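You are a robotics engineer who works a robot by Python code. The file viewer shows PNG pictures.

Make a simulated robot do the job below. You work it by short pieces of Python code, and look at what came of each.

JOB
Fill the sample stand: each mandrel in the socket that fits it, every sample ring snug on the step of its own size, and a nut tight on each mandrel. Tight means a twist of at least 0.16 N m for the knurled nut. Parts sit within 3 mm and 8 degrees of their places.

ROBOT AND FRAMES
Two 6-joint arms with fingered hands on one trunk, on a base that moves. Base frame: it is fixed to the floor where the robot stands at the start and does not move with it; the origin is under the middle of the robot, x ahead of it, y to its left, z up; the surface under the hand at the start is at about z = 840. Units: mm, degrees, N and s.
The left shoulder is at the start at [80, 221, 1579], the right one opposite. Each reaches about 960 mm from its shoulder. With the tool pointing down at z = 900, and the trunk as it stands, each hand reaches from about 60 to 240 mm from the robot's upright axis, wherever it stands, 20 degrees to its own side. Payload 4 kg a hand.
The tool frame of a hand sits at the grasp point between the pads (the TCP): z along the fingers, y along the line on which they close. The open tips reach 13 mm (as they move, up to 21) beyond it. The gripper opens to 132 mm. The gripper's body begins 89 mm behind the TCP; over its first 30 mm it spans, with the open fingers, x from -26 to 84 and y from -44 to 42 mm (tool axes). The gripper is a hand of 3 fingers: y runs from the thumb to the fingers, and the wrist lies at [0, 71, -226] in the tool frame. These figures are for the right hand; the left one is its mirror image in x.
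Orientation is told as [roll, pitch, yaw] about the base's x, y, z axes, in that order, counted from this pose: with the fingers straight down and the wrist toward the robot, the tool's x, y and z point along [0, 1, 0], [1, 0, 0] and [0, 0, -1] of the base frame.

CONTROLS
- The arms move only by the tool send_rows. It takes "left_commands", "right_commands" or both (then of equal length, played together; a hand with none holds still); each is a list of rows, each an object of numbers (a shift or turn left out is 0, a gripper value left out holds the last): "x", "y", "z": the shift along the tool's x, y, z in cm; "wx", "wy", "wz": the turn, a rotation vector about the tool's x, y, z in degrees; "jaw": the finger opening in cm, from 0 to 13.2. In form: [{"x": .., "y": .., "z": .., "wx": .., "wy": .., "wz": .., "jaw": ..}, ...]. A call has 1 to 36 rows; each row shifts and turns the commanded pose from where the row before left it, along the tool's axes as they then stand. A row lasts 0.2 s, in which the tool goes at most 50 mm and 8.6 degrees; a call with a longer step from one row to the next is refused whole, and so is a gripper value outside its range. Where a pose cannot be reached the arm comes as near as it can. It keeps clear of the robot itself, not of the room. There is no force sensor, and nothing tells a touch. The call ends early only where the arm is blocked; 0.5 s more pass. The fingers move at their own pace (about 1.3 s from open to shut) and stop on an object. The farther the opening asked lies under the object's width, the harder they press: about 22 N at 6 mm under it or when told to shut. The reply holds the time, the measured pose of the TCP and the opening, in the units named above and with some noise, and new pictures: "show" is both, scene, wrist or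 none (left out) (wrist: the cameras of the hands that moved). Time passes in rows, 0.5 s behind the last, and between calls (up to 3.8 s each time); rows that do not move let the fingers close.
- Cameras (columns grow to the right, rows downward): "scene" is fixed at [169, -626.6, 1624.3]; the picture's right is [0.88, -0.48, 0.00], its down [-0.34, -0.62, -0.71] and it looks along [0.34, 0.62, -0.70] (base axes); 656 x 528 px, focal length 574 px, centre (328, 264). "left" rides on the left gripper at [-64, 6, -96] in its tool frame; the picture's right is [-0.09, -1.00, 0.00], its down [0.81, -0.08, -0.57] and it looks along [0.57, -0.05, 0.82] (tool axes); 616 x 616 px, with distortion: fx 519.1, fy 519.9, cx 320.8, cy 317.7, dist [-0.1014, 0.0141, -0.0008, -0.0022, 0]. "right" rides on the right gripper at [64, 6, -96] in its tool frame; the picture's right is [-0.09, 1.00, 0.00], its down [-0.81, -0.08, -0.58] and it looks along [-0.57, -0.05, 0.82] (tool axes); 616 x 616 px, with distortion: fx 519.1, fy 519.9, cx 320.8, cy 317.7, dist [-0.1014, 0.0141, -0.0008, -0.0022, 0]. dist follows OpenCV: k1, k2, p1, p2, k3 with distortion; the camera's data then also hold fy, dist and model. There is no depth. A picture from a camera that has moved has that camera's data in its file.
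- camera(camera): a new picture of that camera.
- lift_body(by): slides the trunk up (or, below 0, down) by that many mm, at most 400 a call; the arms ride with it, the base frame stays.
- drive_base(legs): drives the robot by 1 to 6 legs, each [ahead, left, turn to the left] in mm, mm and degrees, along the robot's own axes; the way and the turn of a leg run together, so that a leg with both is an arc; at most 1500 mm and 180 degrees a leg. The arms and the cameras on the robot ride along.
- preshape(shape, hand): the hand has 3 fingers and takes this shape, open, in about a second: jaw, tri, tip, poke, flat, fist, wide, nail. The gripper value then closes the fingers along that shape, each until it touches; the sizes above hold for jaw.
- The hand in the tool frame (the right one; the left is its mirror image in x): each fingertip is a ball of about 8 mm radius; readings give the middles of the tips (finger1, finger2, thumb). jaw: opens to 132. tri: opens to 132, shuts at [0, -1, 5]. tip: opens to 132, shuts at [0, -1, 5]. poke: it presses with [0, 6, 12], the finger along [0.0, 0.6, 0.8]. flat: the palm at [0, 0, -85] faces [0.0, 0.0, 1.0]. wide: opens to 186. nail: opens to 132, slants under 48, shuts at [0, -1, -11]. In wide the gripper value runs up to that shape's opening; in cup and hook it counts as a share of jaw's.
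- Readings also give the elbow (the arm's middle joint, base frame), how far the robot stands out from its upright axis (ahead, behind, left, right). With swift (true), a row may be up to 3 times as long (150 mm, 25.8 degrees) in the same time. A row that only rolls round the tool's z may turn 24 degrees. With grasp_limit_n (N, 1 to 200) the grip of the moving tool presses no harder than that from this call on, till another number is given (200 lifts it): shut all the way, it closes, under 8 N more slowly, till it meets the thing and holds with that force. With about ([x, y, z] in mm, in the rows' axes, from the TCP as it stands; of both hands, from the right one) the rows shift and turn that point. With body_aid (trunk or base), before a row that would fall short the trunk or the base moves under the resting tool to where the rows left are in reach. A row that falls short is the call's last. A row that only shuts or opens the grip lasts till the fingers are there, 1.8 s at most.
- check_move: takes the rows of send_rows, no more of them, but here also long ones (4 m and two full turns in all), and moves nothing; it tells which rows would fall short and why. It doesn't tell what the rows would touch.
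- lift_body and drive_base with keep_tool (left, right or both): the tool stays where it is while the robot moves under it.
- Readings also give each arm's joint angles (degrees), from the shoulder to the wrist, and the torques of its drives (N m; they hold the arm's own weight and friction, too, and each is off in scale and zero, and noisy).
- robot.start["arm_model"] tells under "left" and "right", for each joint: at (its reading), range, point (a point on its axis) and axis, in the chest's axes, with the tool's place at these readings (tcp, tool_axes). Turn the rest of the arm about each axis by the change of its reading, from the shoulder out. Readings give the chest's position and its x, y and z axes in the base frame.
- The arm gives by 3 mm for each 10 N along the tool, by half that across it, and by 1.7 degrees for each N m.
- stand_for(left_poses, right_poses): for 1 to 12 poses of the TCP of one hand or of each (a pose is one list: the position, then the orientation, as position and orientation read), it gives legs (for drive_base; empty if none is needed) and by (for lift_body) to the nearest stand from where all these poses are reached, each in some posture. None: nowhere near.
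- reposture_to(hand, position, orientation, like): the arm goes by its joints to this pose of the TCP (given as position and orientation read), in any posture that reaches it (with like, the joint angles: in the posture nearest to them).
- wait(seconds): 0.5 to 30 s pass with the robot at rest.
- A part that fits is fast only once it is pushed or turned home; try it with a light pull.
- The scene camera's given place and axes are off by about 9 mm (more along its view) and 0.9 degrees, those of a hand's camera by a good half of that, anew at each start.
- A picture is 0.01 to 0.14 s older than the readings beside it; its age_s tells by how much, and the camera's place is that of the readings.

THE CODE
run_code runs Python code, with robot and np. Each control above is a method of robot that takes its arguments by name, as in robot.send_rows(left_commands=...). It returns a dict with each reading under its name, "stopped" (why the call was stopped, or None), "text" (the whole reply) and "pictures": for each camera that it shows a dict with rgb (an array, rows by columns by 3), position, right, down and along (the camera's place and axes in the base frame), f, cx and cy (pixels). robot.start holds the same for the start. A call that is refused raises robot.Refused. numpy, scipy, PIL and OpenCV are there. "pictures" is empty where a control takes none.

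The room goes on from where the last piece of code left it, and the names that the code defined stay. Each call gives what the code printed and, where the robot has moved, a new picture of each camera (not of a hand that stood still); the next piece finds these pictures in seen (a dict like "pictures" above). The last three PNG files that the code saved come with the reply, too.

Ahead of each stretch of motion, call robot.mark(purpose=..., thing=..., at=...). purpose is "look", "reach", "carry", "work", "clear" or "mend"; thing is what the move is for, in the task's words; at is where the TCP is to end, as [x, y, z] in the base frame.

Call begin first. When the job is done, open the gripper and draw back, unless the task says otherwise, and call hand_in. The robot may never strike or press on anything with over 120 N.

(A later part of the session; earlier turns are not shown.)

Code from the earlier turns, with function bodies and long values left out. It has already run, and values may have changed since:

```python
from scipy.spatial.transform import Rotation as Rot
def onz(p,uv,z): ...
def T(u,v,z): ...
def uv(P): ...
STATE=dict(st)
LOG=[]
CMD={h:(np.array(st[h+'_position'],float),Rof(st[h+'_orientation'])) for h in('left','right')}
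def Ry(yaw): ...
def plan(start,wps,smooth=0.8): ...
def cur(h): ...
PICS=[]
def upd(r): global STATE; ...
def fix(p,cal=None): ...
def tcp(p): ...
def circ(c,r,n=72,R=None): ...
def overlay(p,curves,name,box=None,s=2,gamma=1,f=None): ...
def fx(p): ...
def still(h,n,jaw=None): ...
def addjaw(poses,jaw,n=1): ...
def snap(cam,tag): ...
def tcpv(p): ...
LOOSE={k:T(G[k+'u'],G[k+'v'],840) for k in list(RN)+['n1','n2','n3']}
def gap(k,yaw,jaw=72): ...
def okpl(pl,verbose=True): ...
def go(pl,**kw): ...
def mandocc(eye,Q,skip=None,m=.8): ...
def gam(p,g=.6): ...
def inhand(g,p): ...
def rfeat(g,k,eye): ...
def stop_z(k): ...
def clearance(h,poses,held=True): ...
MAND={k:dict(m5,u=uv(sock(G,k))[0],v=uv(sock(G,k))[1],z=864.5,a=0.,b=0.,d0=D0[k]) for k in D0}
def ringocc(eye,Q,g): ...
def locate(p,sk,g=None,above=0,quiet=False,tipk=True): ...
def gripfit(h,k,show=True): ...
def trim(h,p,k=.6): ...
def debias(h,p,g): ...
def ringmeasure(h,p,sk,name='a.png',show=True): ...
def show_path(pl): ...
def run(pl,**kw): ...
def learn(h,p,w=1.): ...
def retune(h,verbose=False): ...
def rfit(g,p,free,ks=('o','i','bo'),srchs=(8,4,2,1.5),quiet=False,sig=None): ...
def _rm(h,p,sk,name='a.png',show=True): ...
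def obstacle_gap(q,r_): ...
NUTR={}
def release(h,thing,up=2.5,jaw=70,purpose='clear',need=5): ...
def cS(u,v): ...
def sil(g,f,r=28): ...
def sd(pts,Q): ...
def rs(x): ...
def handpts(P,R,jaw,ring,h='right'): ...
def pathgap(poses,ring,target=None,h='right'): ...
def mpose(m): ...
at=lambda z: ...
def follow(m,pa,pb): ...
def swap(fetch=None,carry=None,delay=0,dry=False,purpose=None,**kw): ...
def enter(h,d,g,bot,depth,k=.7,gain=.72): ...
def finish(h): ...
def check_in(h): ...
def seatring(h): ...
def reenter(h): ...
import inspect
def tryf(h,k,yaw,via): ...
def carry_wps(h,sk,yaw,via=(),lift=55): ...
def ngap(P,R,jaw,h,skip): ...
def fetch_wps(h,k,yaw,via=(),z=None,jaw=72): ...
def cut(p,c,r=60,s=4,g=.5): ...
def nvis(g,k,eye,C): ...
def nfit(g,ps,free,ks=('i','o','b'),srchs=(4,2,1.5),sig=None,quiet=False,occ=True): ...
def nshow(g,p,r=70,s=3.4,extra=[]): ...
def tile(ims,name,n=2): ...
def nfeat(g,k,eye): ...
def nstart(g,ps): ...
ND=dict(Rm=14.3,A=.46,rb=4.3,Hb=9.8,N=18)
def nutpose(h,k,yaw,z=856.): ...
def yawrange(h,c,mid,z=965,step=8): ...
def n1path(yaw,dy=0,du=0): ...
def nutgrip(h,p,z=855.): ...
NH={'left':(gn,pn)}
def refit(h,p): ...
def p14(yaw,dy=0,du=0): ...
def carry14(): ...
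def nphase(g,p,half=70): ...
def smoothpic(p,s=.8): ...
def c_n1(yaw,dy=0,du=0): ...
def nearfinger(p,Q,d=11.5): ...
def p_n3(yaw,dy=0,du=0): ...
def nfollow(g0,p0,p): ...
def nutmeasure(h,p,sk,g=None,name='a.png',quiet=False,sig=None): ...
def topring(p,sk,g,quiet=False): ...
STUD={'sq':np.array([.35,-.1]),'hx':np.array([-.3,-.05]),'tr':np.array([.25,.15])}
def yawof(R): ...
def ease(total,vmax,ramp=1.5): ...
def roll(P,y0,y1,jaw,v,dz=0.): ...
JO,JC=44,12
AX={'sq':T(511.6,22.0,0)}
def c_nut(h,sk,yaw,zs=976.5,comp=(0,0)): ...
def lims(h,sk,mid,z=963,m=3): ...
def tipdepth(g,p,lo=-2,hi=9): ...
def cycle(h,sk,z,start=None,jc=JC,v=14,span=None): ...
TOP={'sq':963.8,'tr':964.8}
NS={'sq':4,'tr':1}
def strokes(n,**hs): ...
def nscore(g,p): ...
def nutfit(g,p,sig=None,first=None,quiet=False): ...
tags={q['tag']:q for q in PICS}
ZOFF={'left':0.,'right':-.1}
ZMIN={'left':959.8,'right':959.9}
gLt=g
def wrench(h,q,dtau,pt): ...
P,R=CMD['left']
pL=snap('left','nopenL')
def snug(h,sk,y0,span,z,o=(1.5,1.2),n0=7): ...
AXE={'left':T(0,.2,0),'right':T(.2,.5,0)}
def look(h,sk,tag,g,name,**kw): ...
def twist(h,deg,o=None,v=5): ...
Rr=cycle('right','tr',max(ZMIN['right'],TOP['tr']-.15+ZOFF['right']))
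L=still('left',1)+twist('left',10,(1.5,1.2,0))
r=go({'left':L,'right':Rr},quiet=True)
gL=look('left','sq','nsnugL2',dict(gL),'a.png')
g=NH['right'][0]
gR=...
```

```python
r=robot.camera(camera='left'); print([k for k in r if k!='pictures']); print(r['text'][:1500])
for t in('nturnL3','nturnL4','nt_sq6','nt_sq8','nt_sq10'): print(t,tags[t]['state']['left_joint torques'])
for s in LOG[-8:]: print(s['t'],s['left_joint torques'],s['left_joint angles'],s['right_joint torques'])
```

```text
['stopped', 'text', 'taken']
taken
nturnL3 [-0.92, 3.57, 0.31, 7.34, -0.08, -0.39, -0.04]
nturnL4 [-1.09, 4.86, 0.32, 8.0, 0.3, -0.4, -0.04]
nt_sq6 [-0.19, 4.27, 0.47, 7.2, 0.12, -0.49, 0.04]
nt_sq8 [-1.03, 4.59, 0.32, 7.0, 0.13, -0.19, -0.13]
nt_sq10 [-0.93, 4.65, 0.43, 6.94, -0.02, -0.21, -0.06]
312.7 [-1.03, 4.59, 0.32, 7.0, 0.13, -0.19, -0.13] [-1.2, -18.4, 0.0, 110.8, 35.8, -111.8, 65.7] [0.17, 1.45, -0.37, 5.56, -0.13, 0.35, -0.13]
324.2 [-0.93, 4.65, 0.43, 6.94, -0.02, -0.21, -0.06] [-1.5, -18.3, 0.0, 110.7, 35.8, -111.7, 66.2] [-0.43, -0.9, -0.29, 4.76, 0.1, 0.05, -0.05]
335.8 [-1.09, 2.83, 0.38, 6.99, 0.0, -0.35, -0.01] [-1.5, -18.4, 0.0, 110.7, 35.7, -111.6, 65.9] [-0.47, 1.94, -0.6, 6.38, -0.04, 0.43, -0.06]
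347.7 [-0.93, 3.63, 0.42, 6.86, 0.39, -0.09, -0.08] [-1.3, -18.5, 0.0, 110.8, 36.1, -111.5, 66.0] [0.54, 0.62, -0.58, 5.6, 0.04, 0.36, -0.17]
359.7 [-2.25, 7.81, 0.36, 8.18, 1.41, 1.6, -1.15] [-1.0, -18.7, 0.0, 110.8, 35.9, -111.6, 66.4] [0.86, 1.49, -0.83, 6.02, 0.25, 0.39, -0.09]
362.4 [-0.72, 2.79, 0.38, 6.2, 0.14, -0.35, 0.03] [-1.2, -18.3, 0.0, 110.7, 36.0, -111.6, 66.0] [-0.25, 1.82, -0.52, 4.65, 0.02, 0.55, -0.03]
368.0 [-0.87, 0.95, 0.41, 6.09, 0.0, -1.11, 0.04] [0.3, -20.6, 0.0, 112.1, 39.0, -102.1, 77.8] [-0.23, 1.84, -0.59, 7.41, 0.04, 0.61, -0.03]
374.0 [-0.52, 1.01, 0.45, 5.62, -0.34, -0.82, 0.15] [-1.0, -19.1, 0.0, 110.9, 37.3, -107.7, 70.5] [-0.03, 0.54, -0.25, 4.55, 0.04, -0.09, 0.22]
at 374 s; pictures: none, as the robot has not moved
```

```python
def sample(h,n=3):
    T_=[STATE[h+'_joint torques']]
    for i in range(n): r=upd(robot.wait(seconds=.5)); T_.append(r[h+'_joint torques'])
    print(np.array(T_)); return np.array(T_)
def handpose(h,sk,tag):
    out=[]
    for i in range(3):
        p=snap(h,tag); locate(p,sk,dict(NH[h][0],Rocc=17,size=0),above=6,tipk=False,quiet=True); out.append(tcpv(p))
    return np.mean([a for a,b in out],0),Rot.from_matrix([b for a,b in out]).mean().as_matrix(),[round(yawof(b),2) for a,b in out]
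TA=sample('left'); HA=handpose('left','sq','loadL')
robot.mark(purpose='clear',thing='knurled nut',at=CMD['left'][0].tolist())
r=go({'left':still('left',1,JO),'right':still('right',1,JO)},quiet=True)
TB=sample('left'); HB=handpose('left','sq','freeL')
print(HA[2],HB[2],'shift',uv(HA[0]-HB[0]),'turn',uv(Rot.from_matrix(HA[1]@HB[1].T).as_rotvec(degrees=True)))
print(TA.mean(0)-TB.mean(0)); print(wrench('left',STATE['left_joint angles'],TA.mean(0)-TB.mean(0),mpose(gL)[0]-[0,0,5]))
gL=look('left','sq','nopenL2',dict(gL),'a.png')
```

```text
[[-0.52  1.01  0.45  5.62 -0.34 -0.82  0.15]
 [-0.47  1.21  0.44  5.58 -0.37 -0.83  0.17]
 [-0.54  1.2   0.3   5.53 -0.37 -0.86  0.14]
 [-0.4   1.15  0.43  5.47 -0.37 -0.87  0.16]]
[[-0.83  2.8   0.38  6.21  0.15 -0.31  0.02]
 [-0.78  2.65  0.33  6.26  0.15 -0.3   0.02]
 [-0.74  2.58  0.22  6.14  0.14 -0.32  0.02]
 [-0.75  2.57  0.28  6.14  0.15 -0.31  0.  ]]
[np.float64(63.32), np.float64(63.31), np.float64(63.32)] [np.float64(63.16), np.float64(63.16), np.float64(63.17)] shift [ 0.96 -0.58  0.38] turn [ 0.04 -0.07  0.15]
[ 0.29 -1.51  0.1  -0.64 -0.51 -0.53  0.14]
(array([-2.46,  2.42, -0.46]), array([-0.06, -0.15, -0.1 ]), np.float64(0.152883174308676))
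left sq bottom off 0.45 -0.02 z 944.88 | top off 0.23 -0.12 | tilt 0.4 -0.8 ph 2.7 (exp 2.8) in hand [ 1.9  1.  -0.8] tcp-cmd [ 0.7 -0.3  0.1]
   score 88 tip depth (1.05, 13.7) hand yaw 63.16 cmd 63.00 45.0 [[-11.8, 30.1, 5.1], [11.9, 29.7, 5.0], [0.2, -31.4, 3.3]] [-0.75, 2.57, 0.28, 6.14, 0.15, -0.31, 0.0]
at 379 s; pictures: scene, right, left, a.png
```

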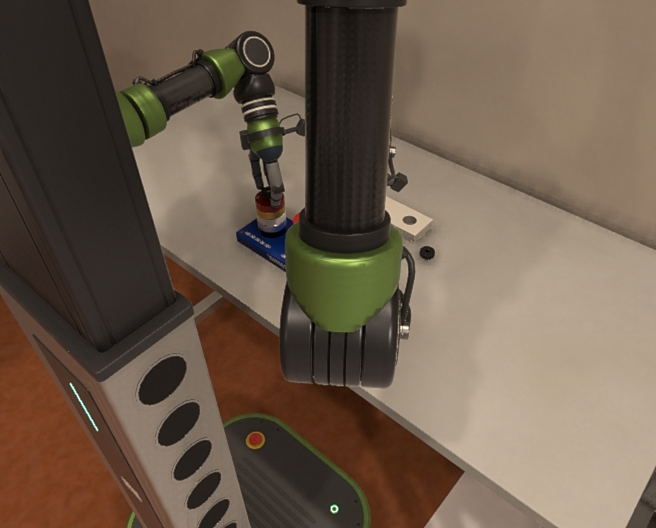

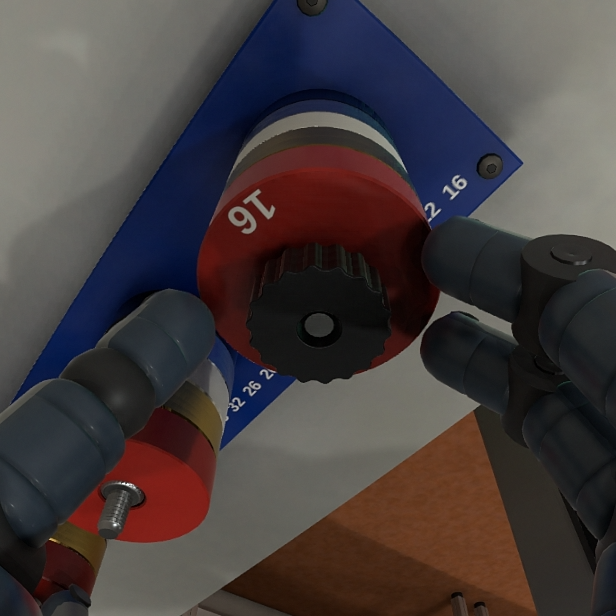

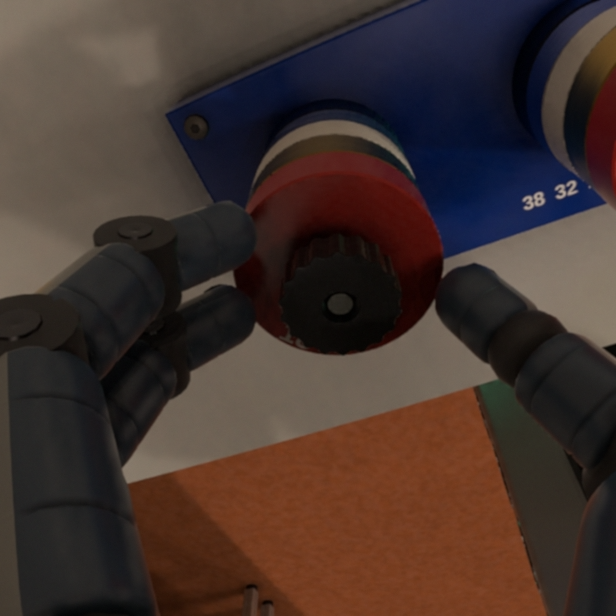

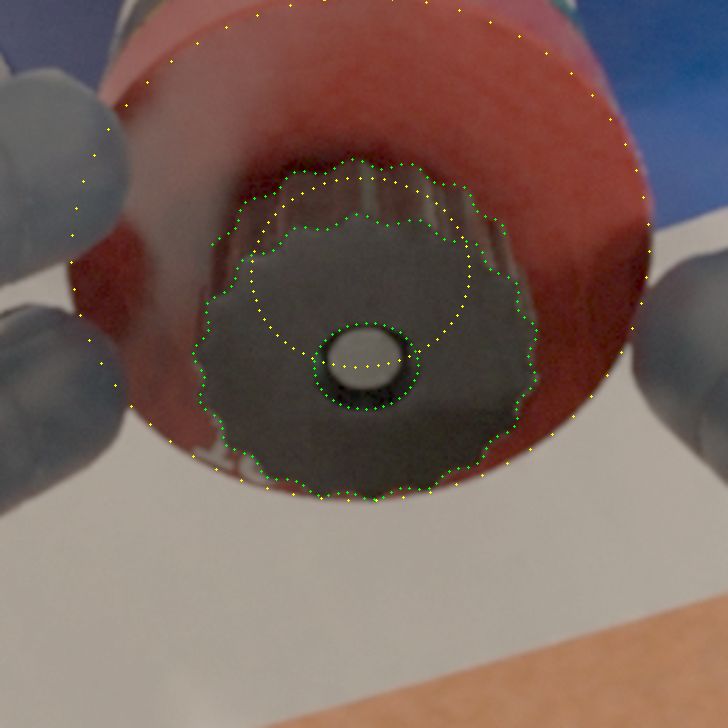

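```python
def snug(h,sk,y0,span,z,o=(1.8,1.5),v=8.2):
    """turn back with open fingers, close, twist about the nut's own axis"""
    P,R,_=cur(h); y=yawof(R); c=T(MAND[sk]['u'],MAND[sk]['v'],z)+AXE[h]; at=lambda yy:(c-Ry(yy)@np.array([o[0],o[1],0]),Ry(yy))
    Pn=at(y0)[0]; L=[(Pn,Ry(y+min(6,y0-y)),JO)]
    if y0-y>6: L+=roll(Pn,y+6,y0,JO,22)
    return L+[at(y0)+(JC,)]+[at(y0+a)+(JC,) for a in ease(-span,v,1.2)]
AXE={'left':T(-.5,.3,0),'right':T(.1,.3,0)}
Rr=snug('right','tr',-36,70,959.2,o=(1.8,2.0)); ph0=gR['ph']
robot.mark(purpose='work',thing='knurled nut',at=Rr[-1][0].tolist())
r=go({'right':Rr},quiet=True)
gR=look('right','tr','nt_tr16',dict(gR,u=MAND['tr']['u'],v=MAND['tr']['v'],z=960.1,ph=(gR['ph']-70)%20,a=0.,b=0.),'b.png')
```

```text
right tr bottom off 1.73 1.38 z 945.06 | top off 1.86 1.49 | tilt -0.4 0.5 ph 5.5 (exp 5.9) in hand [3.2 0.8 0.5] tcp-cmd [0.1 0.5 1.4]
   score 14 tip depth (2.6, 0.3) hand yaw -105.99 cmd -106.00 22.0 [[11.3, 23.3, 5.5], [-12.3, 8.6, 2.1], [-0.6, -13.7, 1.4]] [0.86, 2.37, -0.4, 5.66, -0.19, 0.99, -0.3]
at 384 s; pictures: scene, right, b.png
```

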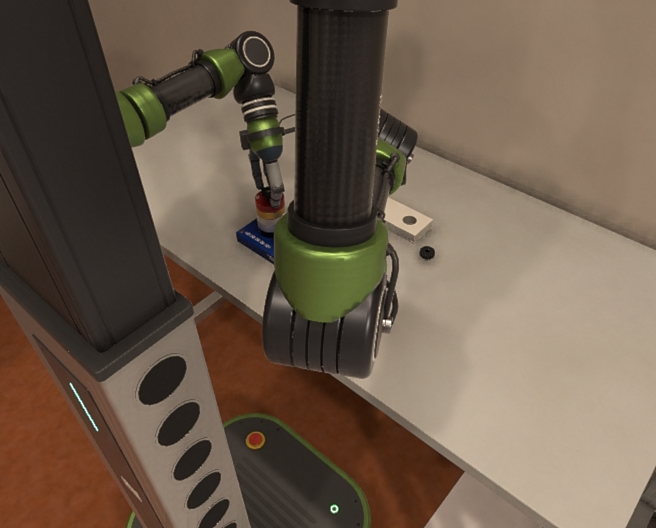

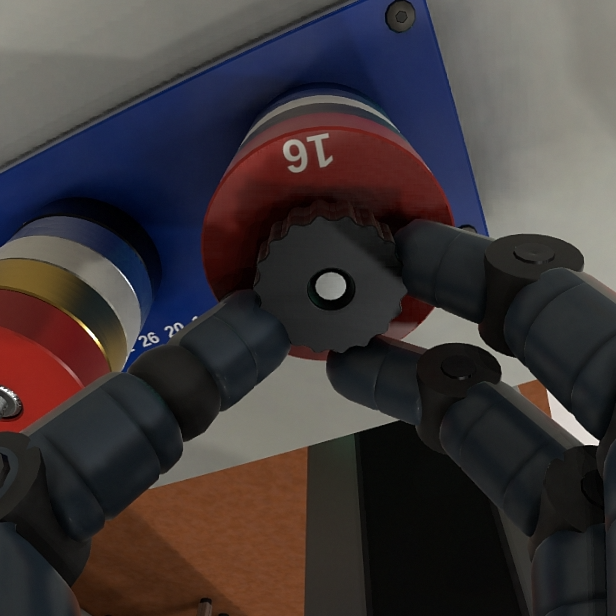

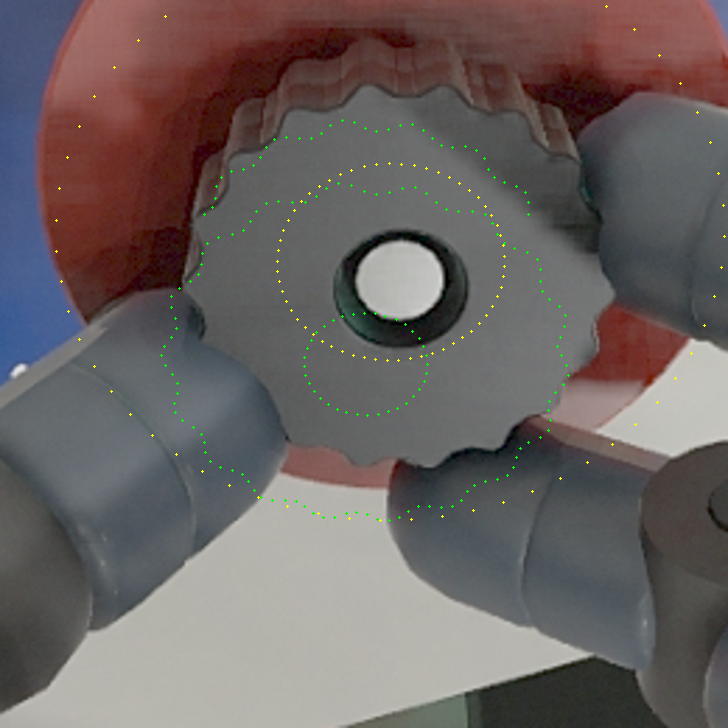

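```python
pR=NH['right'][1]; f=fx(pR); best=[]
for z in(960.5,962.5,964.5):
    w=uv(onz(f,np.array([[331.,288.]]),z)); g=nutfit(dict(ND,u=w[0],v=w[1],z=z,a=1.,b=3.,ph=0.),pR,sig=dict(u=2,v=2,z=2,a=3,b=3,ph=2)); best.append(g)
g=max(best,key=lambda g:g['score']); gRt=g
print(g['u']-MAND['tr']['u'],g['v']-MAND['tr']['v'],tipdepth(g,pR),inhand(g,pR)); nshow(g,pR,110,3.3).save('a.png')
TA=sample('right',1); HA=handpose('right','tr','loadR')
robot.mark(purpose='clear',thing='knurled nut',at=CMD['right'][0].tolist())
r=go({'right':still('right',1,JO)},quiet=True)
TB=sample('right',1); HB=handpose('right','tr','freeR')
print(HA[2],HB[2],'shift',uv(HA[0]-HB[0]),'turn',uv(Rot.from_matrix(HA[1]@HB[1].T).as_rotvec(degrees=True)))
print(wrench('right',STATE['right_joint angles'],TA.mean(0)-TB.mean(0),mpose(g)[0]-[0,0,5]))
gR=look('right','tr','nopenR',dict(g,u=MAND['tr']['u'],v=MAND['tr']['v'],z=960.,a=0.,b=0.),'b.png')
```

```text
{'u': 521.31, 'v': -182.63, 'z': 962.06, 'ph': 7.31, 'a': 3.46, 'b': 2.69, 'cost': 0.46} [('i', 35, 0.47), ('o', 60, 0.34), ('b', 32, 0.3)]
{'u': 521.3, 'v': -182.62, 'z': 962.04, 'ph': 7.31, 'a': 3.4, 'b': 2.7, 'cost': 0.46} [('i', 35, 0.49), ('o', 59, 0.34), ('b', 32, 0.31)]
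{'u': 521.32, 'v': -182.63, 'z': 962.07, 'ph': 7.36, 'a': 3.38, 'b': 2.69, 'cost': 0.46} [('i', 35, 0.47), ('o', 60, 0.35), ('b', 32, 0.29)]
7.929808039049931 -3.6140505709836077 (1.45, 40.6) (array([10.46,  4.07, -1.51]), array([ 0.06,  0.05, -1.  ]))
[[ 0.86  2.37 -0.4   5.66 -0.19  0.99 -0.3 ]
 [ 1.06  2.59 -1.08  5.62 -0.03  1.02 -0.38]]
[[ 0.15  1.4  -0.91  5.09  0.31  0.27 -0.13]
 [ 0.13  1.39 -0.43  4.89  0.33  0.25 -0.14]]
[np.float64(-106.05), np.float64(-106.05), np.float64(-106.05)] [np.float64(-106.01), np.float64(-106.01), np.float64(-106.01)] shift [-0.87  0.39  0.92] turn [ 0.04  0.06 -0.04]
(array([ 1.97, -1.12, -0.11]), array([ 0.21, -0.32, -0.22]), np.float64(0.18391609418415644))
right tr bottom off 1.07 0.33 z 945.15 | top off 0.87 0.40 | tilt -0.3 -0.7 ph 7.7 (exp 7.3) in hand [ 1.8  1.9 -0.4] tcp-cmd [0.8 0.  0.5]
   score 105 tip depth (1.4, 37.5) hand yaw -106.01 cmd -106.00 44.3 [[11.9, 30.4, 4.4], [-12.0, 30.2, 5.7], [0.4, -31.2, 3.7]] [0.13, 1.39, -0.43, 4.89, 0.33, 0.25, -0.14]
at 386 s; pictures: scene, right, a.png, b.png
```

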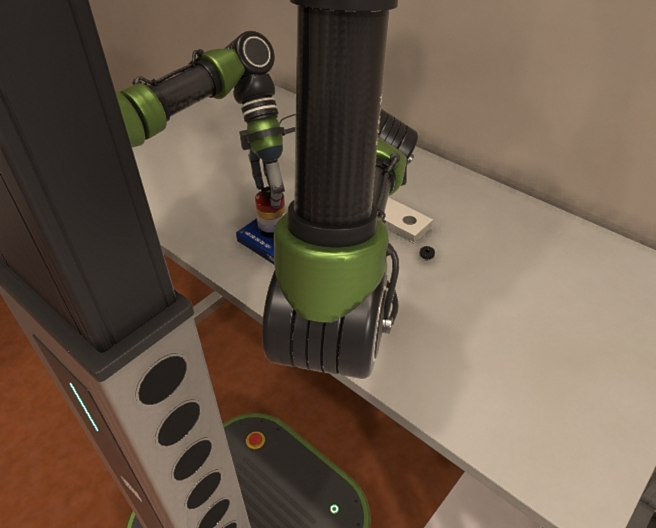

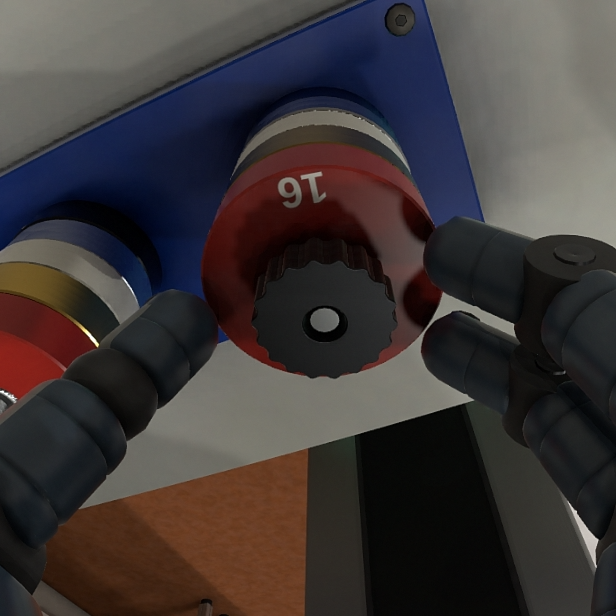

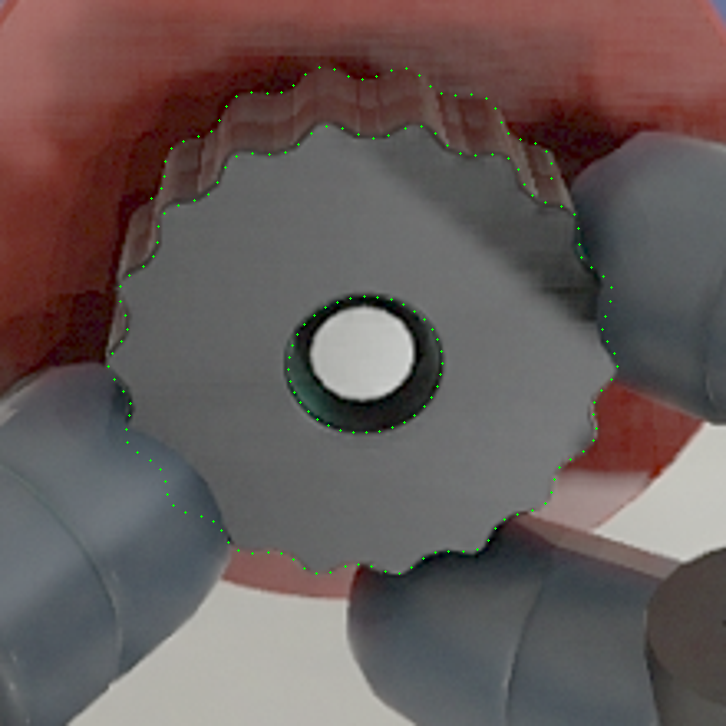

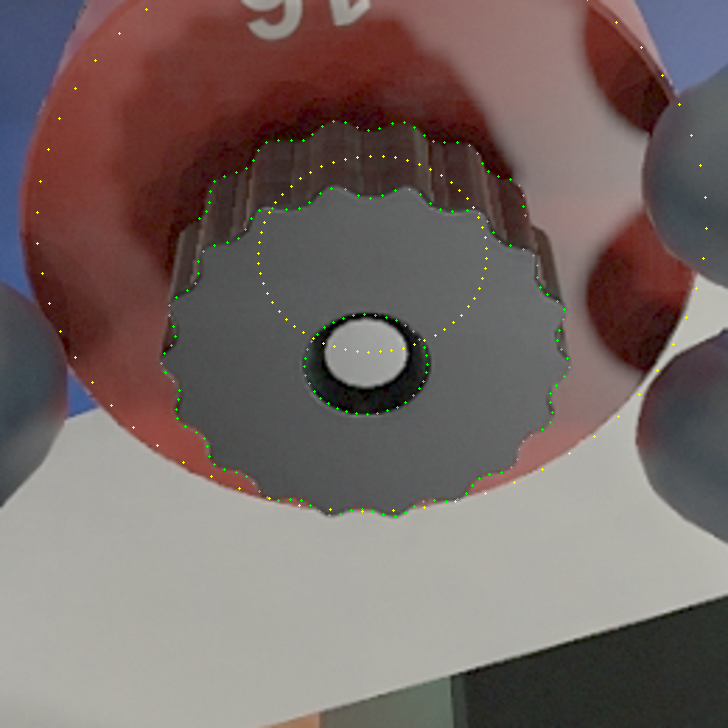

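```python
def regrip_twist(h,sk,back,o=(1.0,1.8),steps=(2,2,1.5,1.5,1,1,.6,.4)):
    g,p=NH[h]; P,R,_=cur(h); y0=yawof(R)+back; e=(tcpv(p)[0]-P)*[1,1,0]
    c=T(g['u'],g['v'],P[2])-.7*e; at=lambda yy:(c-Ry(yy)@np.array([o[0],o[1],0]),Ry(yy))
    return [at(y0)+(JO,)]*2+[at(y0)+(JC,)]+[at(y0-a)+(JC,) for a in np.cumsum(steps)]
pl={'left':regrip_twist('left','sq',8,(1.2,1.3)),'right':regrip_twist('right','tr',0,(.8,2.2))}
robot.mark(purpose='work',thing='knurled nut',at=pl['left'][-1][0].tolist())
r=go(pl,quiet=True); TQ={h:np.array(r[h+'_joint torques']) for h in pl}; print(TQ)
gL=look('left','sq','nsnugL3',dict(gL),'a.png'); gR=look('right','tr','nsnugR',dict(gR),'b.png')
FREE={'left':np.array([-.77,2.65,.3,6.19,.15,-.31,.015]),'right':np.array([.14,1.4,-.6,5.0,.32,.26,-.135])}
for h,g in(('left',gL),('right',gR)): print(h,wrench(h,STATE[h+'_joint angles'],TQ[h]-FREE[h],mpose(g)[0]-[0,0,5]))
```

```text
{'left': array([-0.45,  4.88,  0.43,  7.04,  0.32, -0.02, -0.47]), 'right': array([-0.58,  0.66, -0.43,  5.62,  0.42,  0.37,  0.32])}
left sq bottom off 0.79 -0.19 z 944.96 | top off 0.68 -0.09 | tilt -0.4 -0.4 ph 2.0 (exp 2.7) in hand [ 0.9  1.4 -0.8] tcp-cmd [ 0.6 -0.1  0.2]
   score 58 tip depth (1.0, 13.4) hand yaw 61.92 cmd 61.00 23.0 [[-11.5, 17.8, 4.0], [11.2, 19.2, 5.1], [-0.3, -18.4, 2.0]] [-0.45, 4.88, 0.43, 7.04, 0.32, -0.02, -0.47]
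right tr bottom off 0.39 0.08 z 945.75 | top off 0.16 0.09 | tilt -0.0 -0.9 ph 6.0 (exp 7.7) in hand [ 0.3  3.  -1.2] tcp-cmd [0.6 0.2 0.4]
   score 73 tip depth (1.4, 33.6) hand yaw -115.37 cmd -116.00 24.0 [[12.1, 19.1, 5.1], [-11.9, 18.6, 5.0], [0.4, -18.2, 2.7]] [-0.58, 0.66, -0.43, 5.62, 0.42, 0.37, 0.32]
left (array([3.95, 1.94, 0.72]), array([-0.58,  0.4 , -0.38]), np.float64(0.15166992304206126))
right (array([-5.33,  2.95,  2.39]), array([-0.79, -1.01, -0.89]), np.float64(0.1949241115180231))
at 390 s; pictures: scene, right, left, a.png, b.png
```

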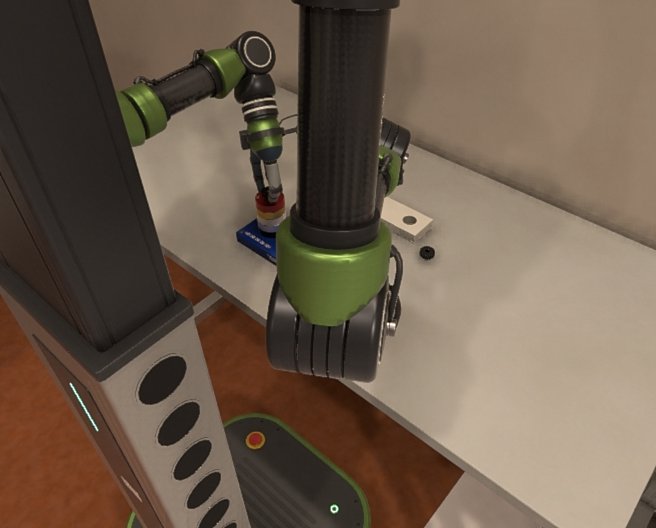

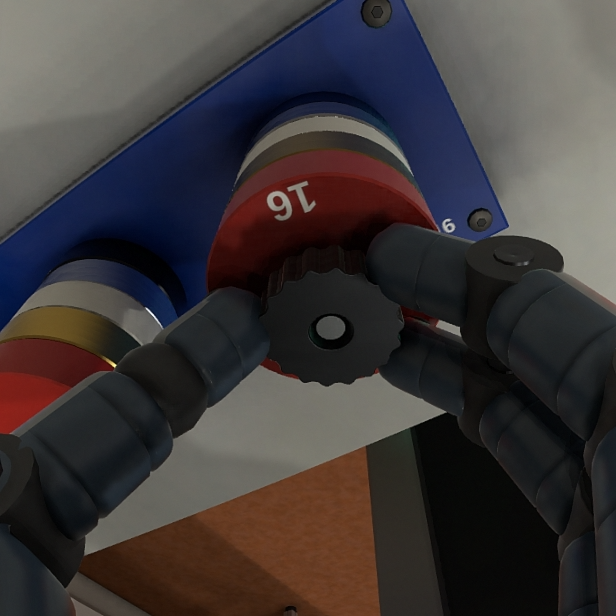

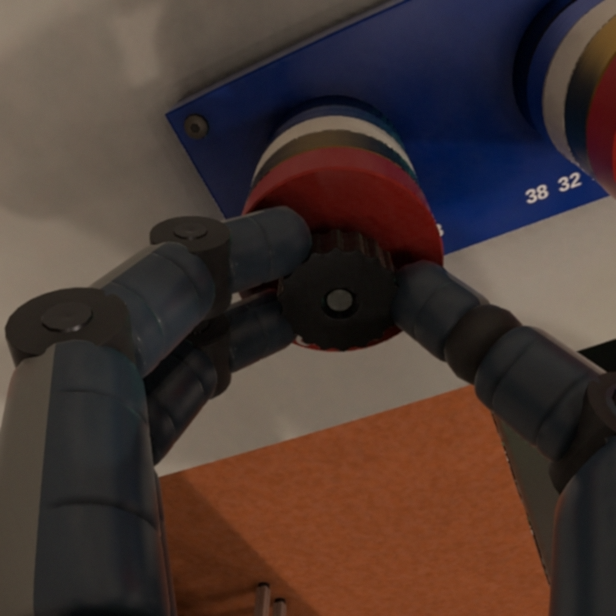

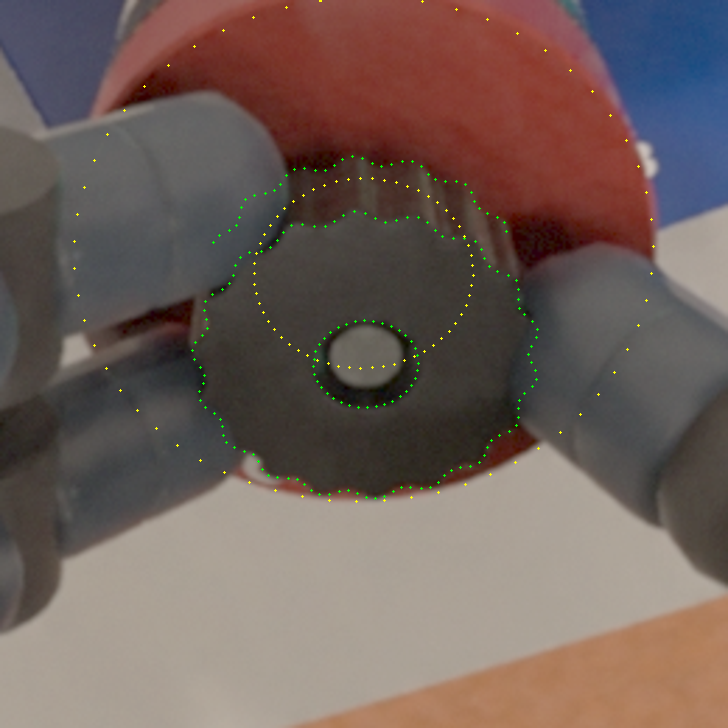

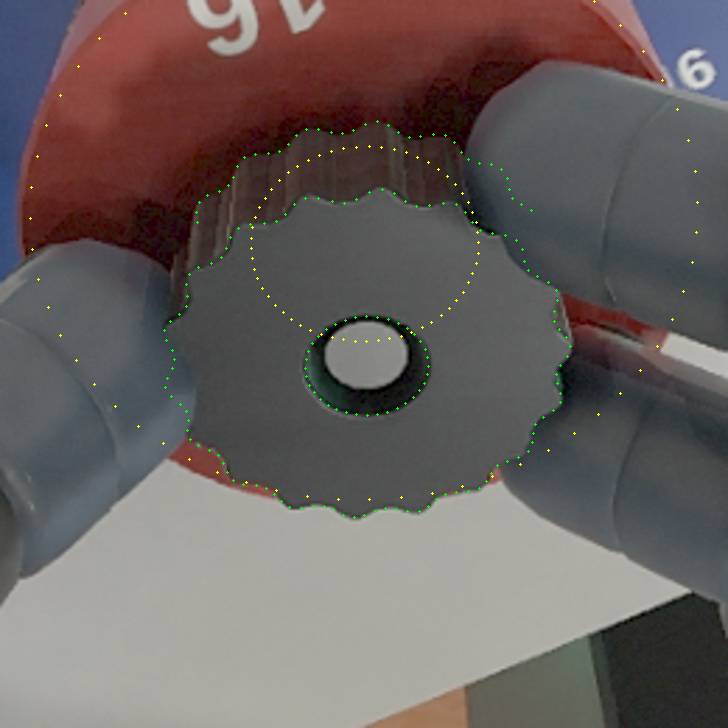

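```python
q=tags['grip22']; w=uv(LOOSE['n2']); c=[]
for du in(-3,0,3):
  for dv in(-3,0,3):
    for ph in range(0,20,5):
        try:
            g=nfit(dict(ND,u=w[0]+du,v=w[1]+dv,z=855.3,a=0.,b=0.,ph=ph),[q],['u','v','ph'],('o','b'),(8,4,2),quiet=True); c.append((nscore(g,q),g))
        except Exception as e: pass
s,g2=max(c,key=lambda a:a[0]); print(s,g2['u'],g2['v'],w); 
f=fx(q); overlay(q,[C[None] for k in('o','b') for C in nfeat(g2,k,f['position'])[0]],'a.png',(0,60,120,280),4,.5,f)
ps=[p for p in PICS if p['cam']=='scene']; print([p['tag'] for p in ps])
sc=snap('scene','sc_n2'); fs=fix(sc)
overlay(sc,[circ(T(g2['u'],g2['v'],855),14.3,30),circ(T(MAND['sq']['u'],MAND['sq']['v'],959.2),14.3,30)],'b.png',(230,150,470,300),4,1,fs)
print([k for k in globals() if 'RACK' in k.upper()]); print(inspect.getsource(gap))
```

```text
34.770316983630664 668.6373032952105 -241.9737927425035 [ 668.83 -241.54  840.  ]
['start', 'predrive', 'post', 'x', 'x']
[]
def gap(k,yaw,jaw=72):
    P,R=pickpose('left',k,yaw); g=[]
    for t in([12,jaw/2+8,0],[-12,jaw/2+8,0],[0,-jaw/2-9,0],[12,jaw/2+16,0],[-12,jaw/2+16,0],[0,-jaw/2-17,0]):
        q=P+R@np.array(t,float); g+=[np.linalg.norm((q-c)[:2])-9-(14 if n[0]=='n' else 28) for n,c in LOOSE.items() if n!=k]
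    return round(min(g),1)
at 390 s; pictures: a.png, b.png
```

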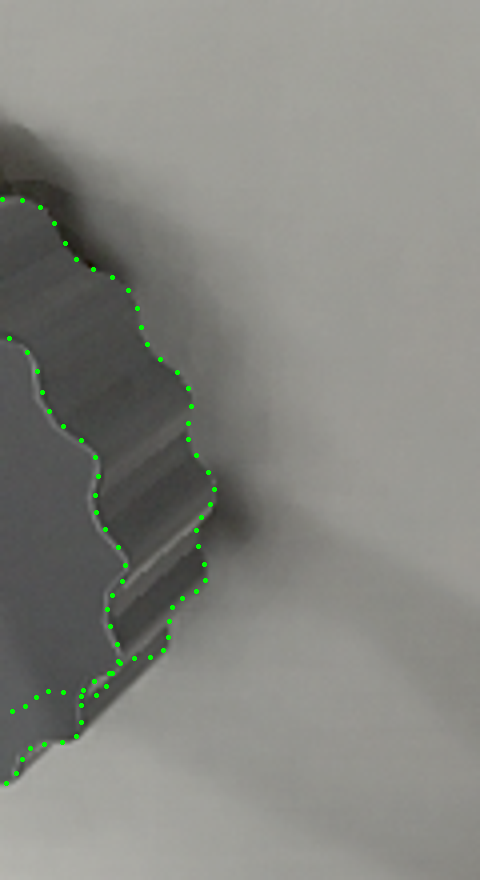

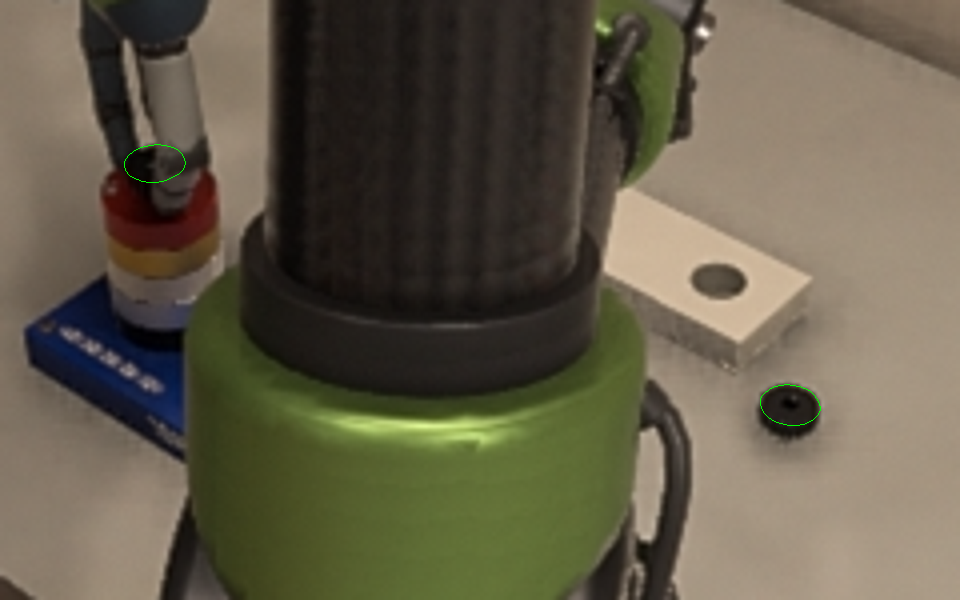

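```python
LOOSE['n2']=T(g2['u'],g2['v'],840)
px=lambda x,y:np.array([[230+x/4-.4,150+y/4-.4]])
print('rack bottom corners',uv(onz(fs,px(738,372),840)),uv(onz(fs,px(808,312),840)),'top',uv(onz(fs,px(738,342),862)),uv(onz(fs,px(812,279),862)))
NUTR.update(sq=15,tr=15)
def p_n2(yaw,P0):
    P,R=nutpose('right','n2',yaw,854.8); y0=yawof(CMD['right'][1])
    return [(P0+[0,0,24],None,None,20),(P0+[0,0,32]+T(40,-16,0),Ry(y0+12),48,36),(P+[0,0,75]+T(-20,4,0),Ry(yaw-3),48,42),(P+[0,0,34],R,48,28),(P,R,48,15)]
retune('right'); retune('left')
for yaw in(-50,-56,-62,-68):
    w=p_n2(yaw,CMD['right'][0]); pl=plan(cur('right')[:2]+(44,),w); P,R=w[-1][:2]
    print(yaw,okpl({'right':pl},False),len(pl),pathgap([cur('right')[:2]+(44,)]+pl,False,None,'right'),[uv(q).round() for q,r_ in handpts(P,R,48,False,'right')[10:13]])
P0=CMD['left'][0]; wl=[(P0+[0,0,24],None,None,20),(T(520,70,1005),Ry(72),60,36),(T(560,215,1030),Ry(90),72,40)]
pl=plan(cur('left')[:2]+(44,),wl); print(okpl({'left':pl}),len(pl),pathgap([cur('left')[:2]+(44,)]+pl,False,None,'left'))
```

```text
rack bottom corners [ 685.83 -200.81  840.  ] [ 746.44 -201.25  840.  ] top [ 682.63 -200.52  862.  ] [ 746.14 -200.79  862.  ]
-50 True 16 [0, 3, 8, 16, 29, 35, 36, 41, 49, 56, 64, 71, 78, 83, 84, 84] [array([ 647., -216.,  850.]), array([ 643., -212.,  860.]), array([ 639., -207.,  870.])]
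-56 True 15 [0, 3, 8, 16, 29, 35, 39, 47, 56, 65, 74, 81, 87, 87, 87] [array([ 650., -214.,  850.]), array([ 646., -209.,  860.]), array([ 643., -204.,  870.])]
-62 True 15 [0, 3, 8, 15, 27, 36, 40, 49, 60, 71, 80, 87, 91, 92, 92] [array([ 653., -212.,  850.]), array([ 650., -207.,  860.]), array([ 647., -202.,  870.])]
-68 True 14 [0, 3, 8, 16, 28, 37, 44, 59, 73, 84, 92, 96, 96, 96] [array([ 656., -211.,  850.]), array([ 654., -205.,  860.]), array([ 652., -200.,  870.])]
CHECK FAILED ['left hand would fall short: row 4, 5, 6, 7, 8 (row 4: joint 5 at its end (1 is at the shoulder); short by 13.0 mm and 2.0 degrees; no clear posture reaches the last pose from here; it does with the base 0.0 mm ahead and 100.0 to the left; it does with the tool turned by [14.0, -6.0, 0.0] degrees about the base axes; with body_aid the robot looks for a place from which the rows are in reach)']
False 9 [0, 3, 8, 18, 31, 50, 82, 114, 138]
at 390 s; pictures: scene
```

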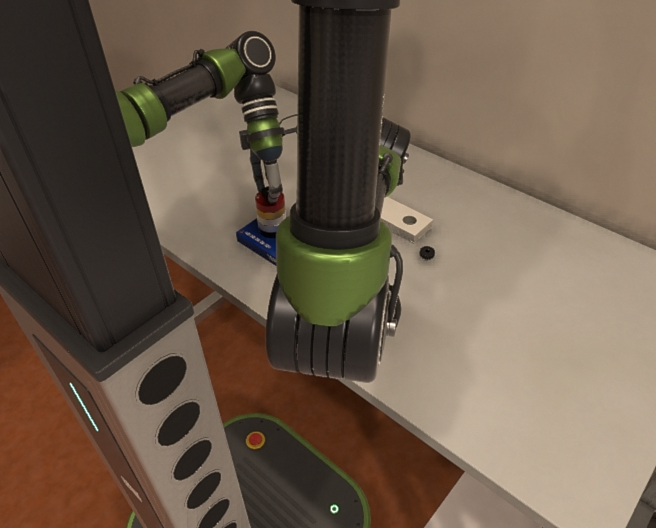

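```python
robot.mark(purpose='clear',thing='knurled nut',at=T(560,215,1020).tolist())
r=go({'left':still('left',1,46),'right':still('right',1,48)},quiet=True); print(r['left_gripper_width'],r['right_gripper_width'])
assert r['left_gripper_width']>41 and r['right_gripper_width']>42
for h,g in(('left',gL),('right',gR)): print(h,'twist was',wrench(h,STATE[h+'_joint angles'],TQ[h]-np.array(r[h+'_joint torques']),mpose(g)[0]-[0,0,5])[1])
gL=look('left','sq','nendL',dict(gL),'a.png'); gR=look('right','tr','nendR',dict(gR),'b.png')
P0=CMD['left'][0]; wl=[(P0+[0,0,24],Ry(70),None,20),(T(524,66,1003),Ry(90),60,36),(T(560,215,1020),Ry(110),72,40)]
wr=p_n2(-56,CMD['right'][0])
pl={'left':plan(cur('left'),wl),'right':addjaw(addjaw(plan(cur('right'),wr),48),12)}
robot.mark(purpose='reach',thing='knurled nut',at=wr[-1][0].tolist())
r=go(pl,quiet=True); print(r['right_gripper_width'],r['right_fingertips'])
pR=snap('right','gripn2'); P,R=tcp(pR); w=uv(P+R@[0,2,0]); gR=nutfit(dict(ND,u=w[0],v=w[1],z=855.5,a=0.,b=0.,ph=0.),pR,sig=dict(z=1.5,a=1.5,b=1.5,ph=2)); print(gR['score'],inhand(gR,pR),uv(P-CMD['right'][0]))
nshow(gR,pR,90,4).save('c.png'); NH['right']=(gR,pR); learn('right',pR,.7)
```

```text
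47.1 47.1
left twist was [-0.52  0.51 -0.41]
right twist was [-0.27 -1.03 -0.64]
left sq bottom off 0.26 -0.22 z 944.71 | top off 0.13 -0.22 | tilt 0.0 -0.5 ph 2.3 (exp 2.0) in hand [1.8 0.9 0.1] tcp-cmd [ 1.1 -0.3  0.8]
   score 94 tip depth (1.0, 13.2) hand yaw 61.44 cmd 61.00 47.1 [[-12.0, 32.0, 5.6], [11.8, 31.2, 5.0], [-0.3, -32.3, 4.3]] [-0.69, 2.48, 0.47, 6.24, 0.14, -0.33, 0.02]
right tr bottom off 0.45 0.41 z 945.04 | top off 0.34 0.53 | tilt -0.5 -0.4 ph 6.2 (exp 6.0) in hand [ 0.6  2.2 -0.3] tcp-cmd [0.2 0.1 0.6]
   score 114 tip depth (1.4, 34.0) hand yaw -115.93 cmd -116.01 47.1 [[12.0, 31.8, 5.0], [-12.2, 30.8, 5.0], [0.4, -33.7, 3.8]] [0.01, 1.77, -0.37, 4.99, 0.22, 0.31, -0.02]
25.0 [[12.2, 20.3, 4.9], [-12.2, 17.7, 4.3], [-0.6, -17.2, 2.2]]
{'u': 671.22, 'v': -243.48, 'z': 857.23, 'ph': 18.57, 'a': 1.95, 'b': 2.41, 'cost': 0.39} [('i', 36, 0.5), ('o', 52, 0.24), ('b', 27, 0.19)]
76.94668679937342 (array([ 1.84,  3.36, -0.06]), array([ 0.02,  0.05, -1.  ])) [ 0.02 -0.99  2.37]
at 396 s; pictures: scene, right, left, a.png, b.png, c.png
```

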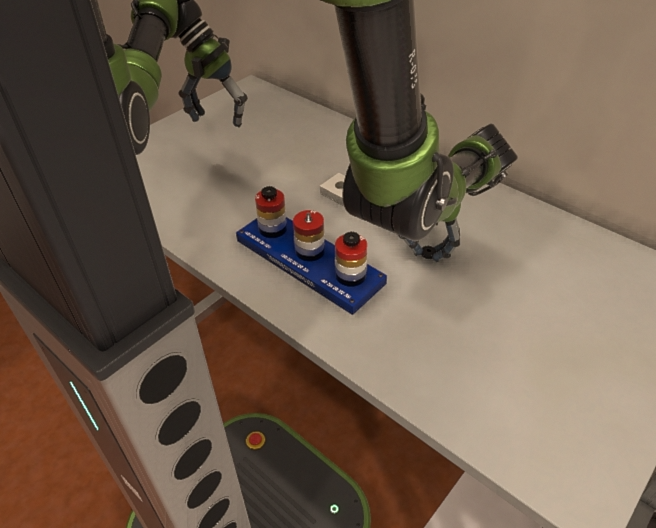

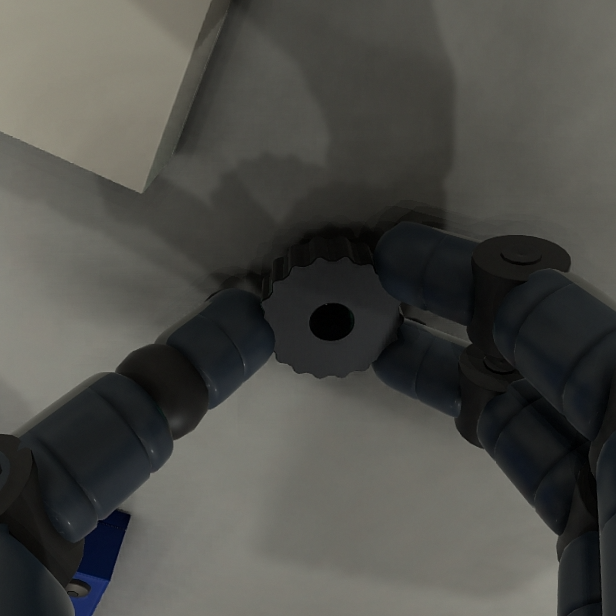

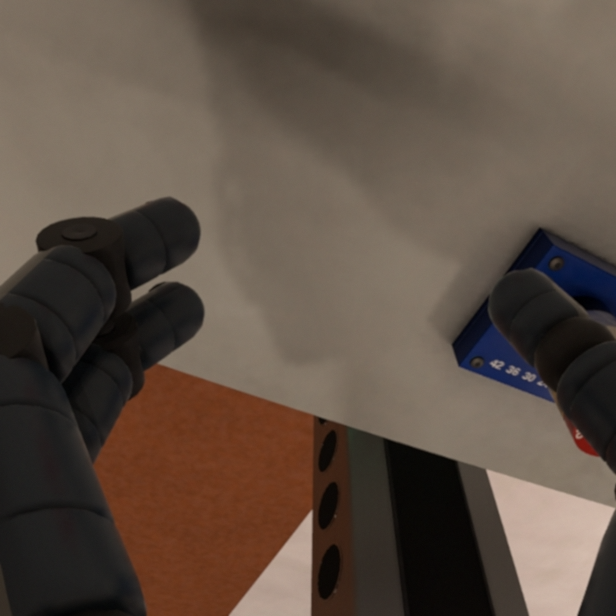

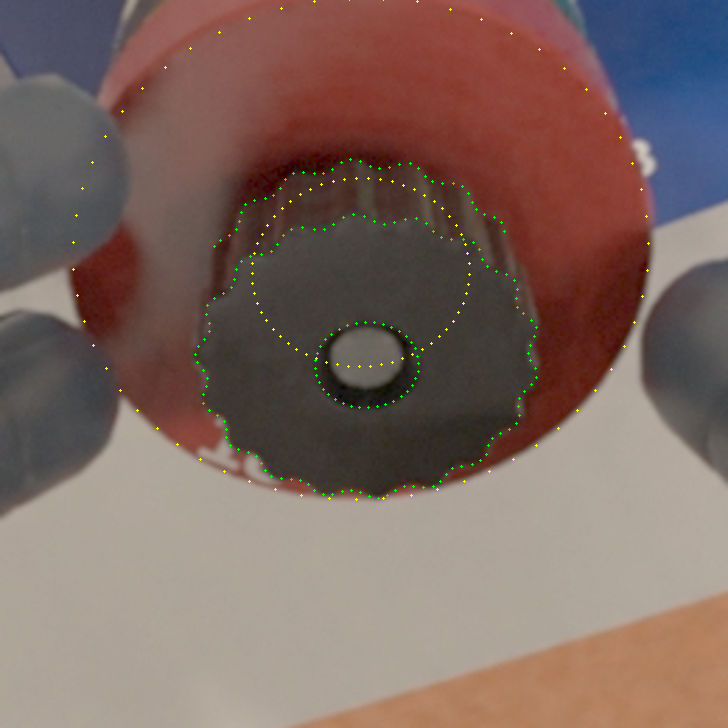

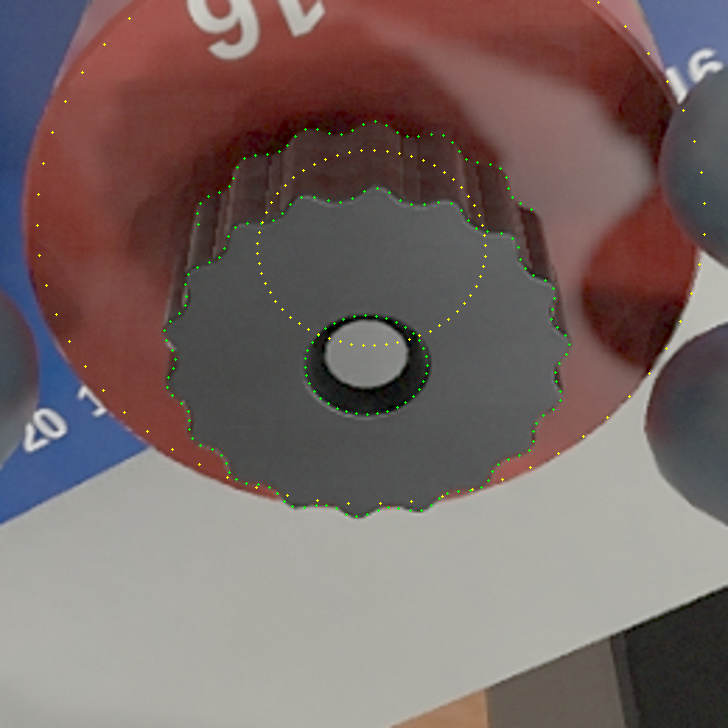

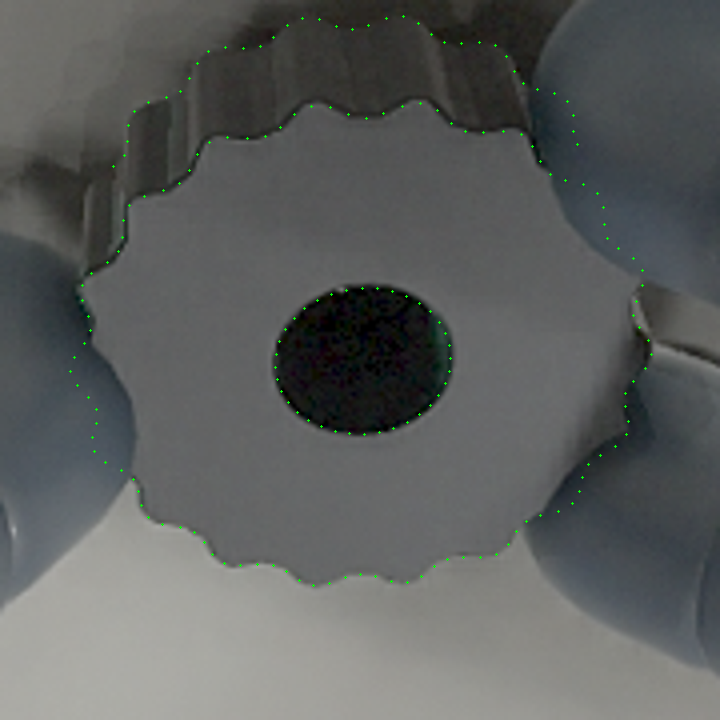

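```python
retune('right'); LOOSE.pop('n2',None)
def c_nut2(yaw):
    g,p=NH['right']; o,_=inhand(g,p); o=np.array([o[0]+.3,1.8,o[2]+.4]); P0,R0=CMD['right']; R=Ry(yaw); sk='hx'
    c=T(MAND[sk]['u']+STUD[sk][0],MAND[sk]['v']+STUD[sk][1]+.3,0); at=lambda z:c+[0,0,z]-R@o; d=(P0-c)*[1,1,0]; d/=np.linalg.norm(d)
    return [(P0+[0,0,12],None,None,9),(P0+[0,0,56],None,None,30),(at(988)+d*105,Ry(-42),None,42),(at(992)+d*28,Ry(yaw-6),None,36),(at(988),Ry(yaw-2),None,16),(at(976.6),R,None,8)]
for yaw in(-22,-25,-28,-32):
    w=c_nut2(yaw); pl=plan(cur('right'),w)
    if okpl({'right':plan(cur('right'),c_nut2(yaw+3))},False): break
gp=pathgap([cur('right')]+pl,False,None,'right'); print(yaw,gp); assert min(gp)>=5
robot.mark(purpose='carry',thing='knurled nut',at=(w[-1][0]-[0,0,12]).tolist())
go({'right':pl},quiet=True)
pR=snap('right','nstopR2'); gR,dR,botR=nutmeasure('right',pR,'hx',name='b.png',sig=dict(u=2,v=2,z=1.2,a=1.5,b=1.5,ph=2)); NH['right']=(gR,pR); learn('right',pR); topring(pR,'hx',gR)
```

```text
-22 [92, 92, 92, 88, 76, 59, 46, 41, 35, 21, 17, 14, 10, 8]
cam [ 0.28 -0.3   0.17 -0.   -0.02  0.07] mandrel d [0. 0.] [0. 0.] [('eF', 28, 0.06), ('eN', 34, 0.06)]
{'u': 511.87, 'v': -78.2, 'z': 977.95, 'ph': 12.67, 'a': 0.09, 'b': 2.27, 'cost': 0.42} [('i', 36, 0.51), ('o', 47, 0.31), ('b', 23, 0.19)]
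right hx bottom off -1.11 0.41 z 962.97 | top off -0.51 0.38 | tilt 0.1 2.3 ph 12.7 (exp 12.7) in hand [2.2 2.6 0.1] tcp-cmd [-1.   0.4  1.1]
top ring hx [-0.55  0.34] 27.819706200056302 42 0.29843876916139256
at 399 s; pictures: scene, right, b.png
```

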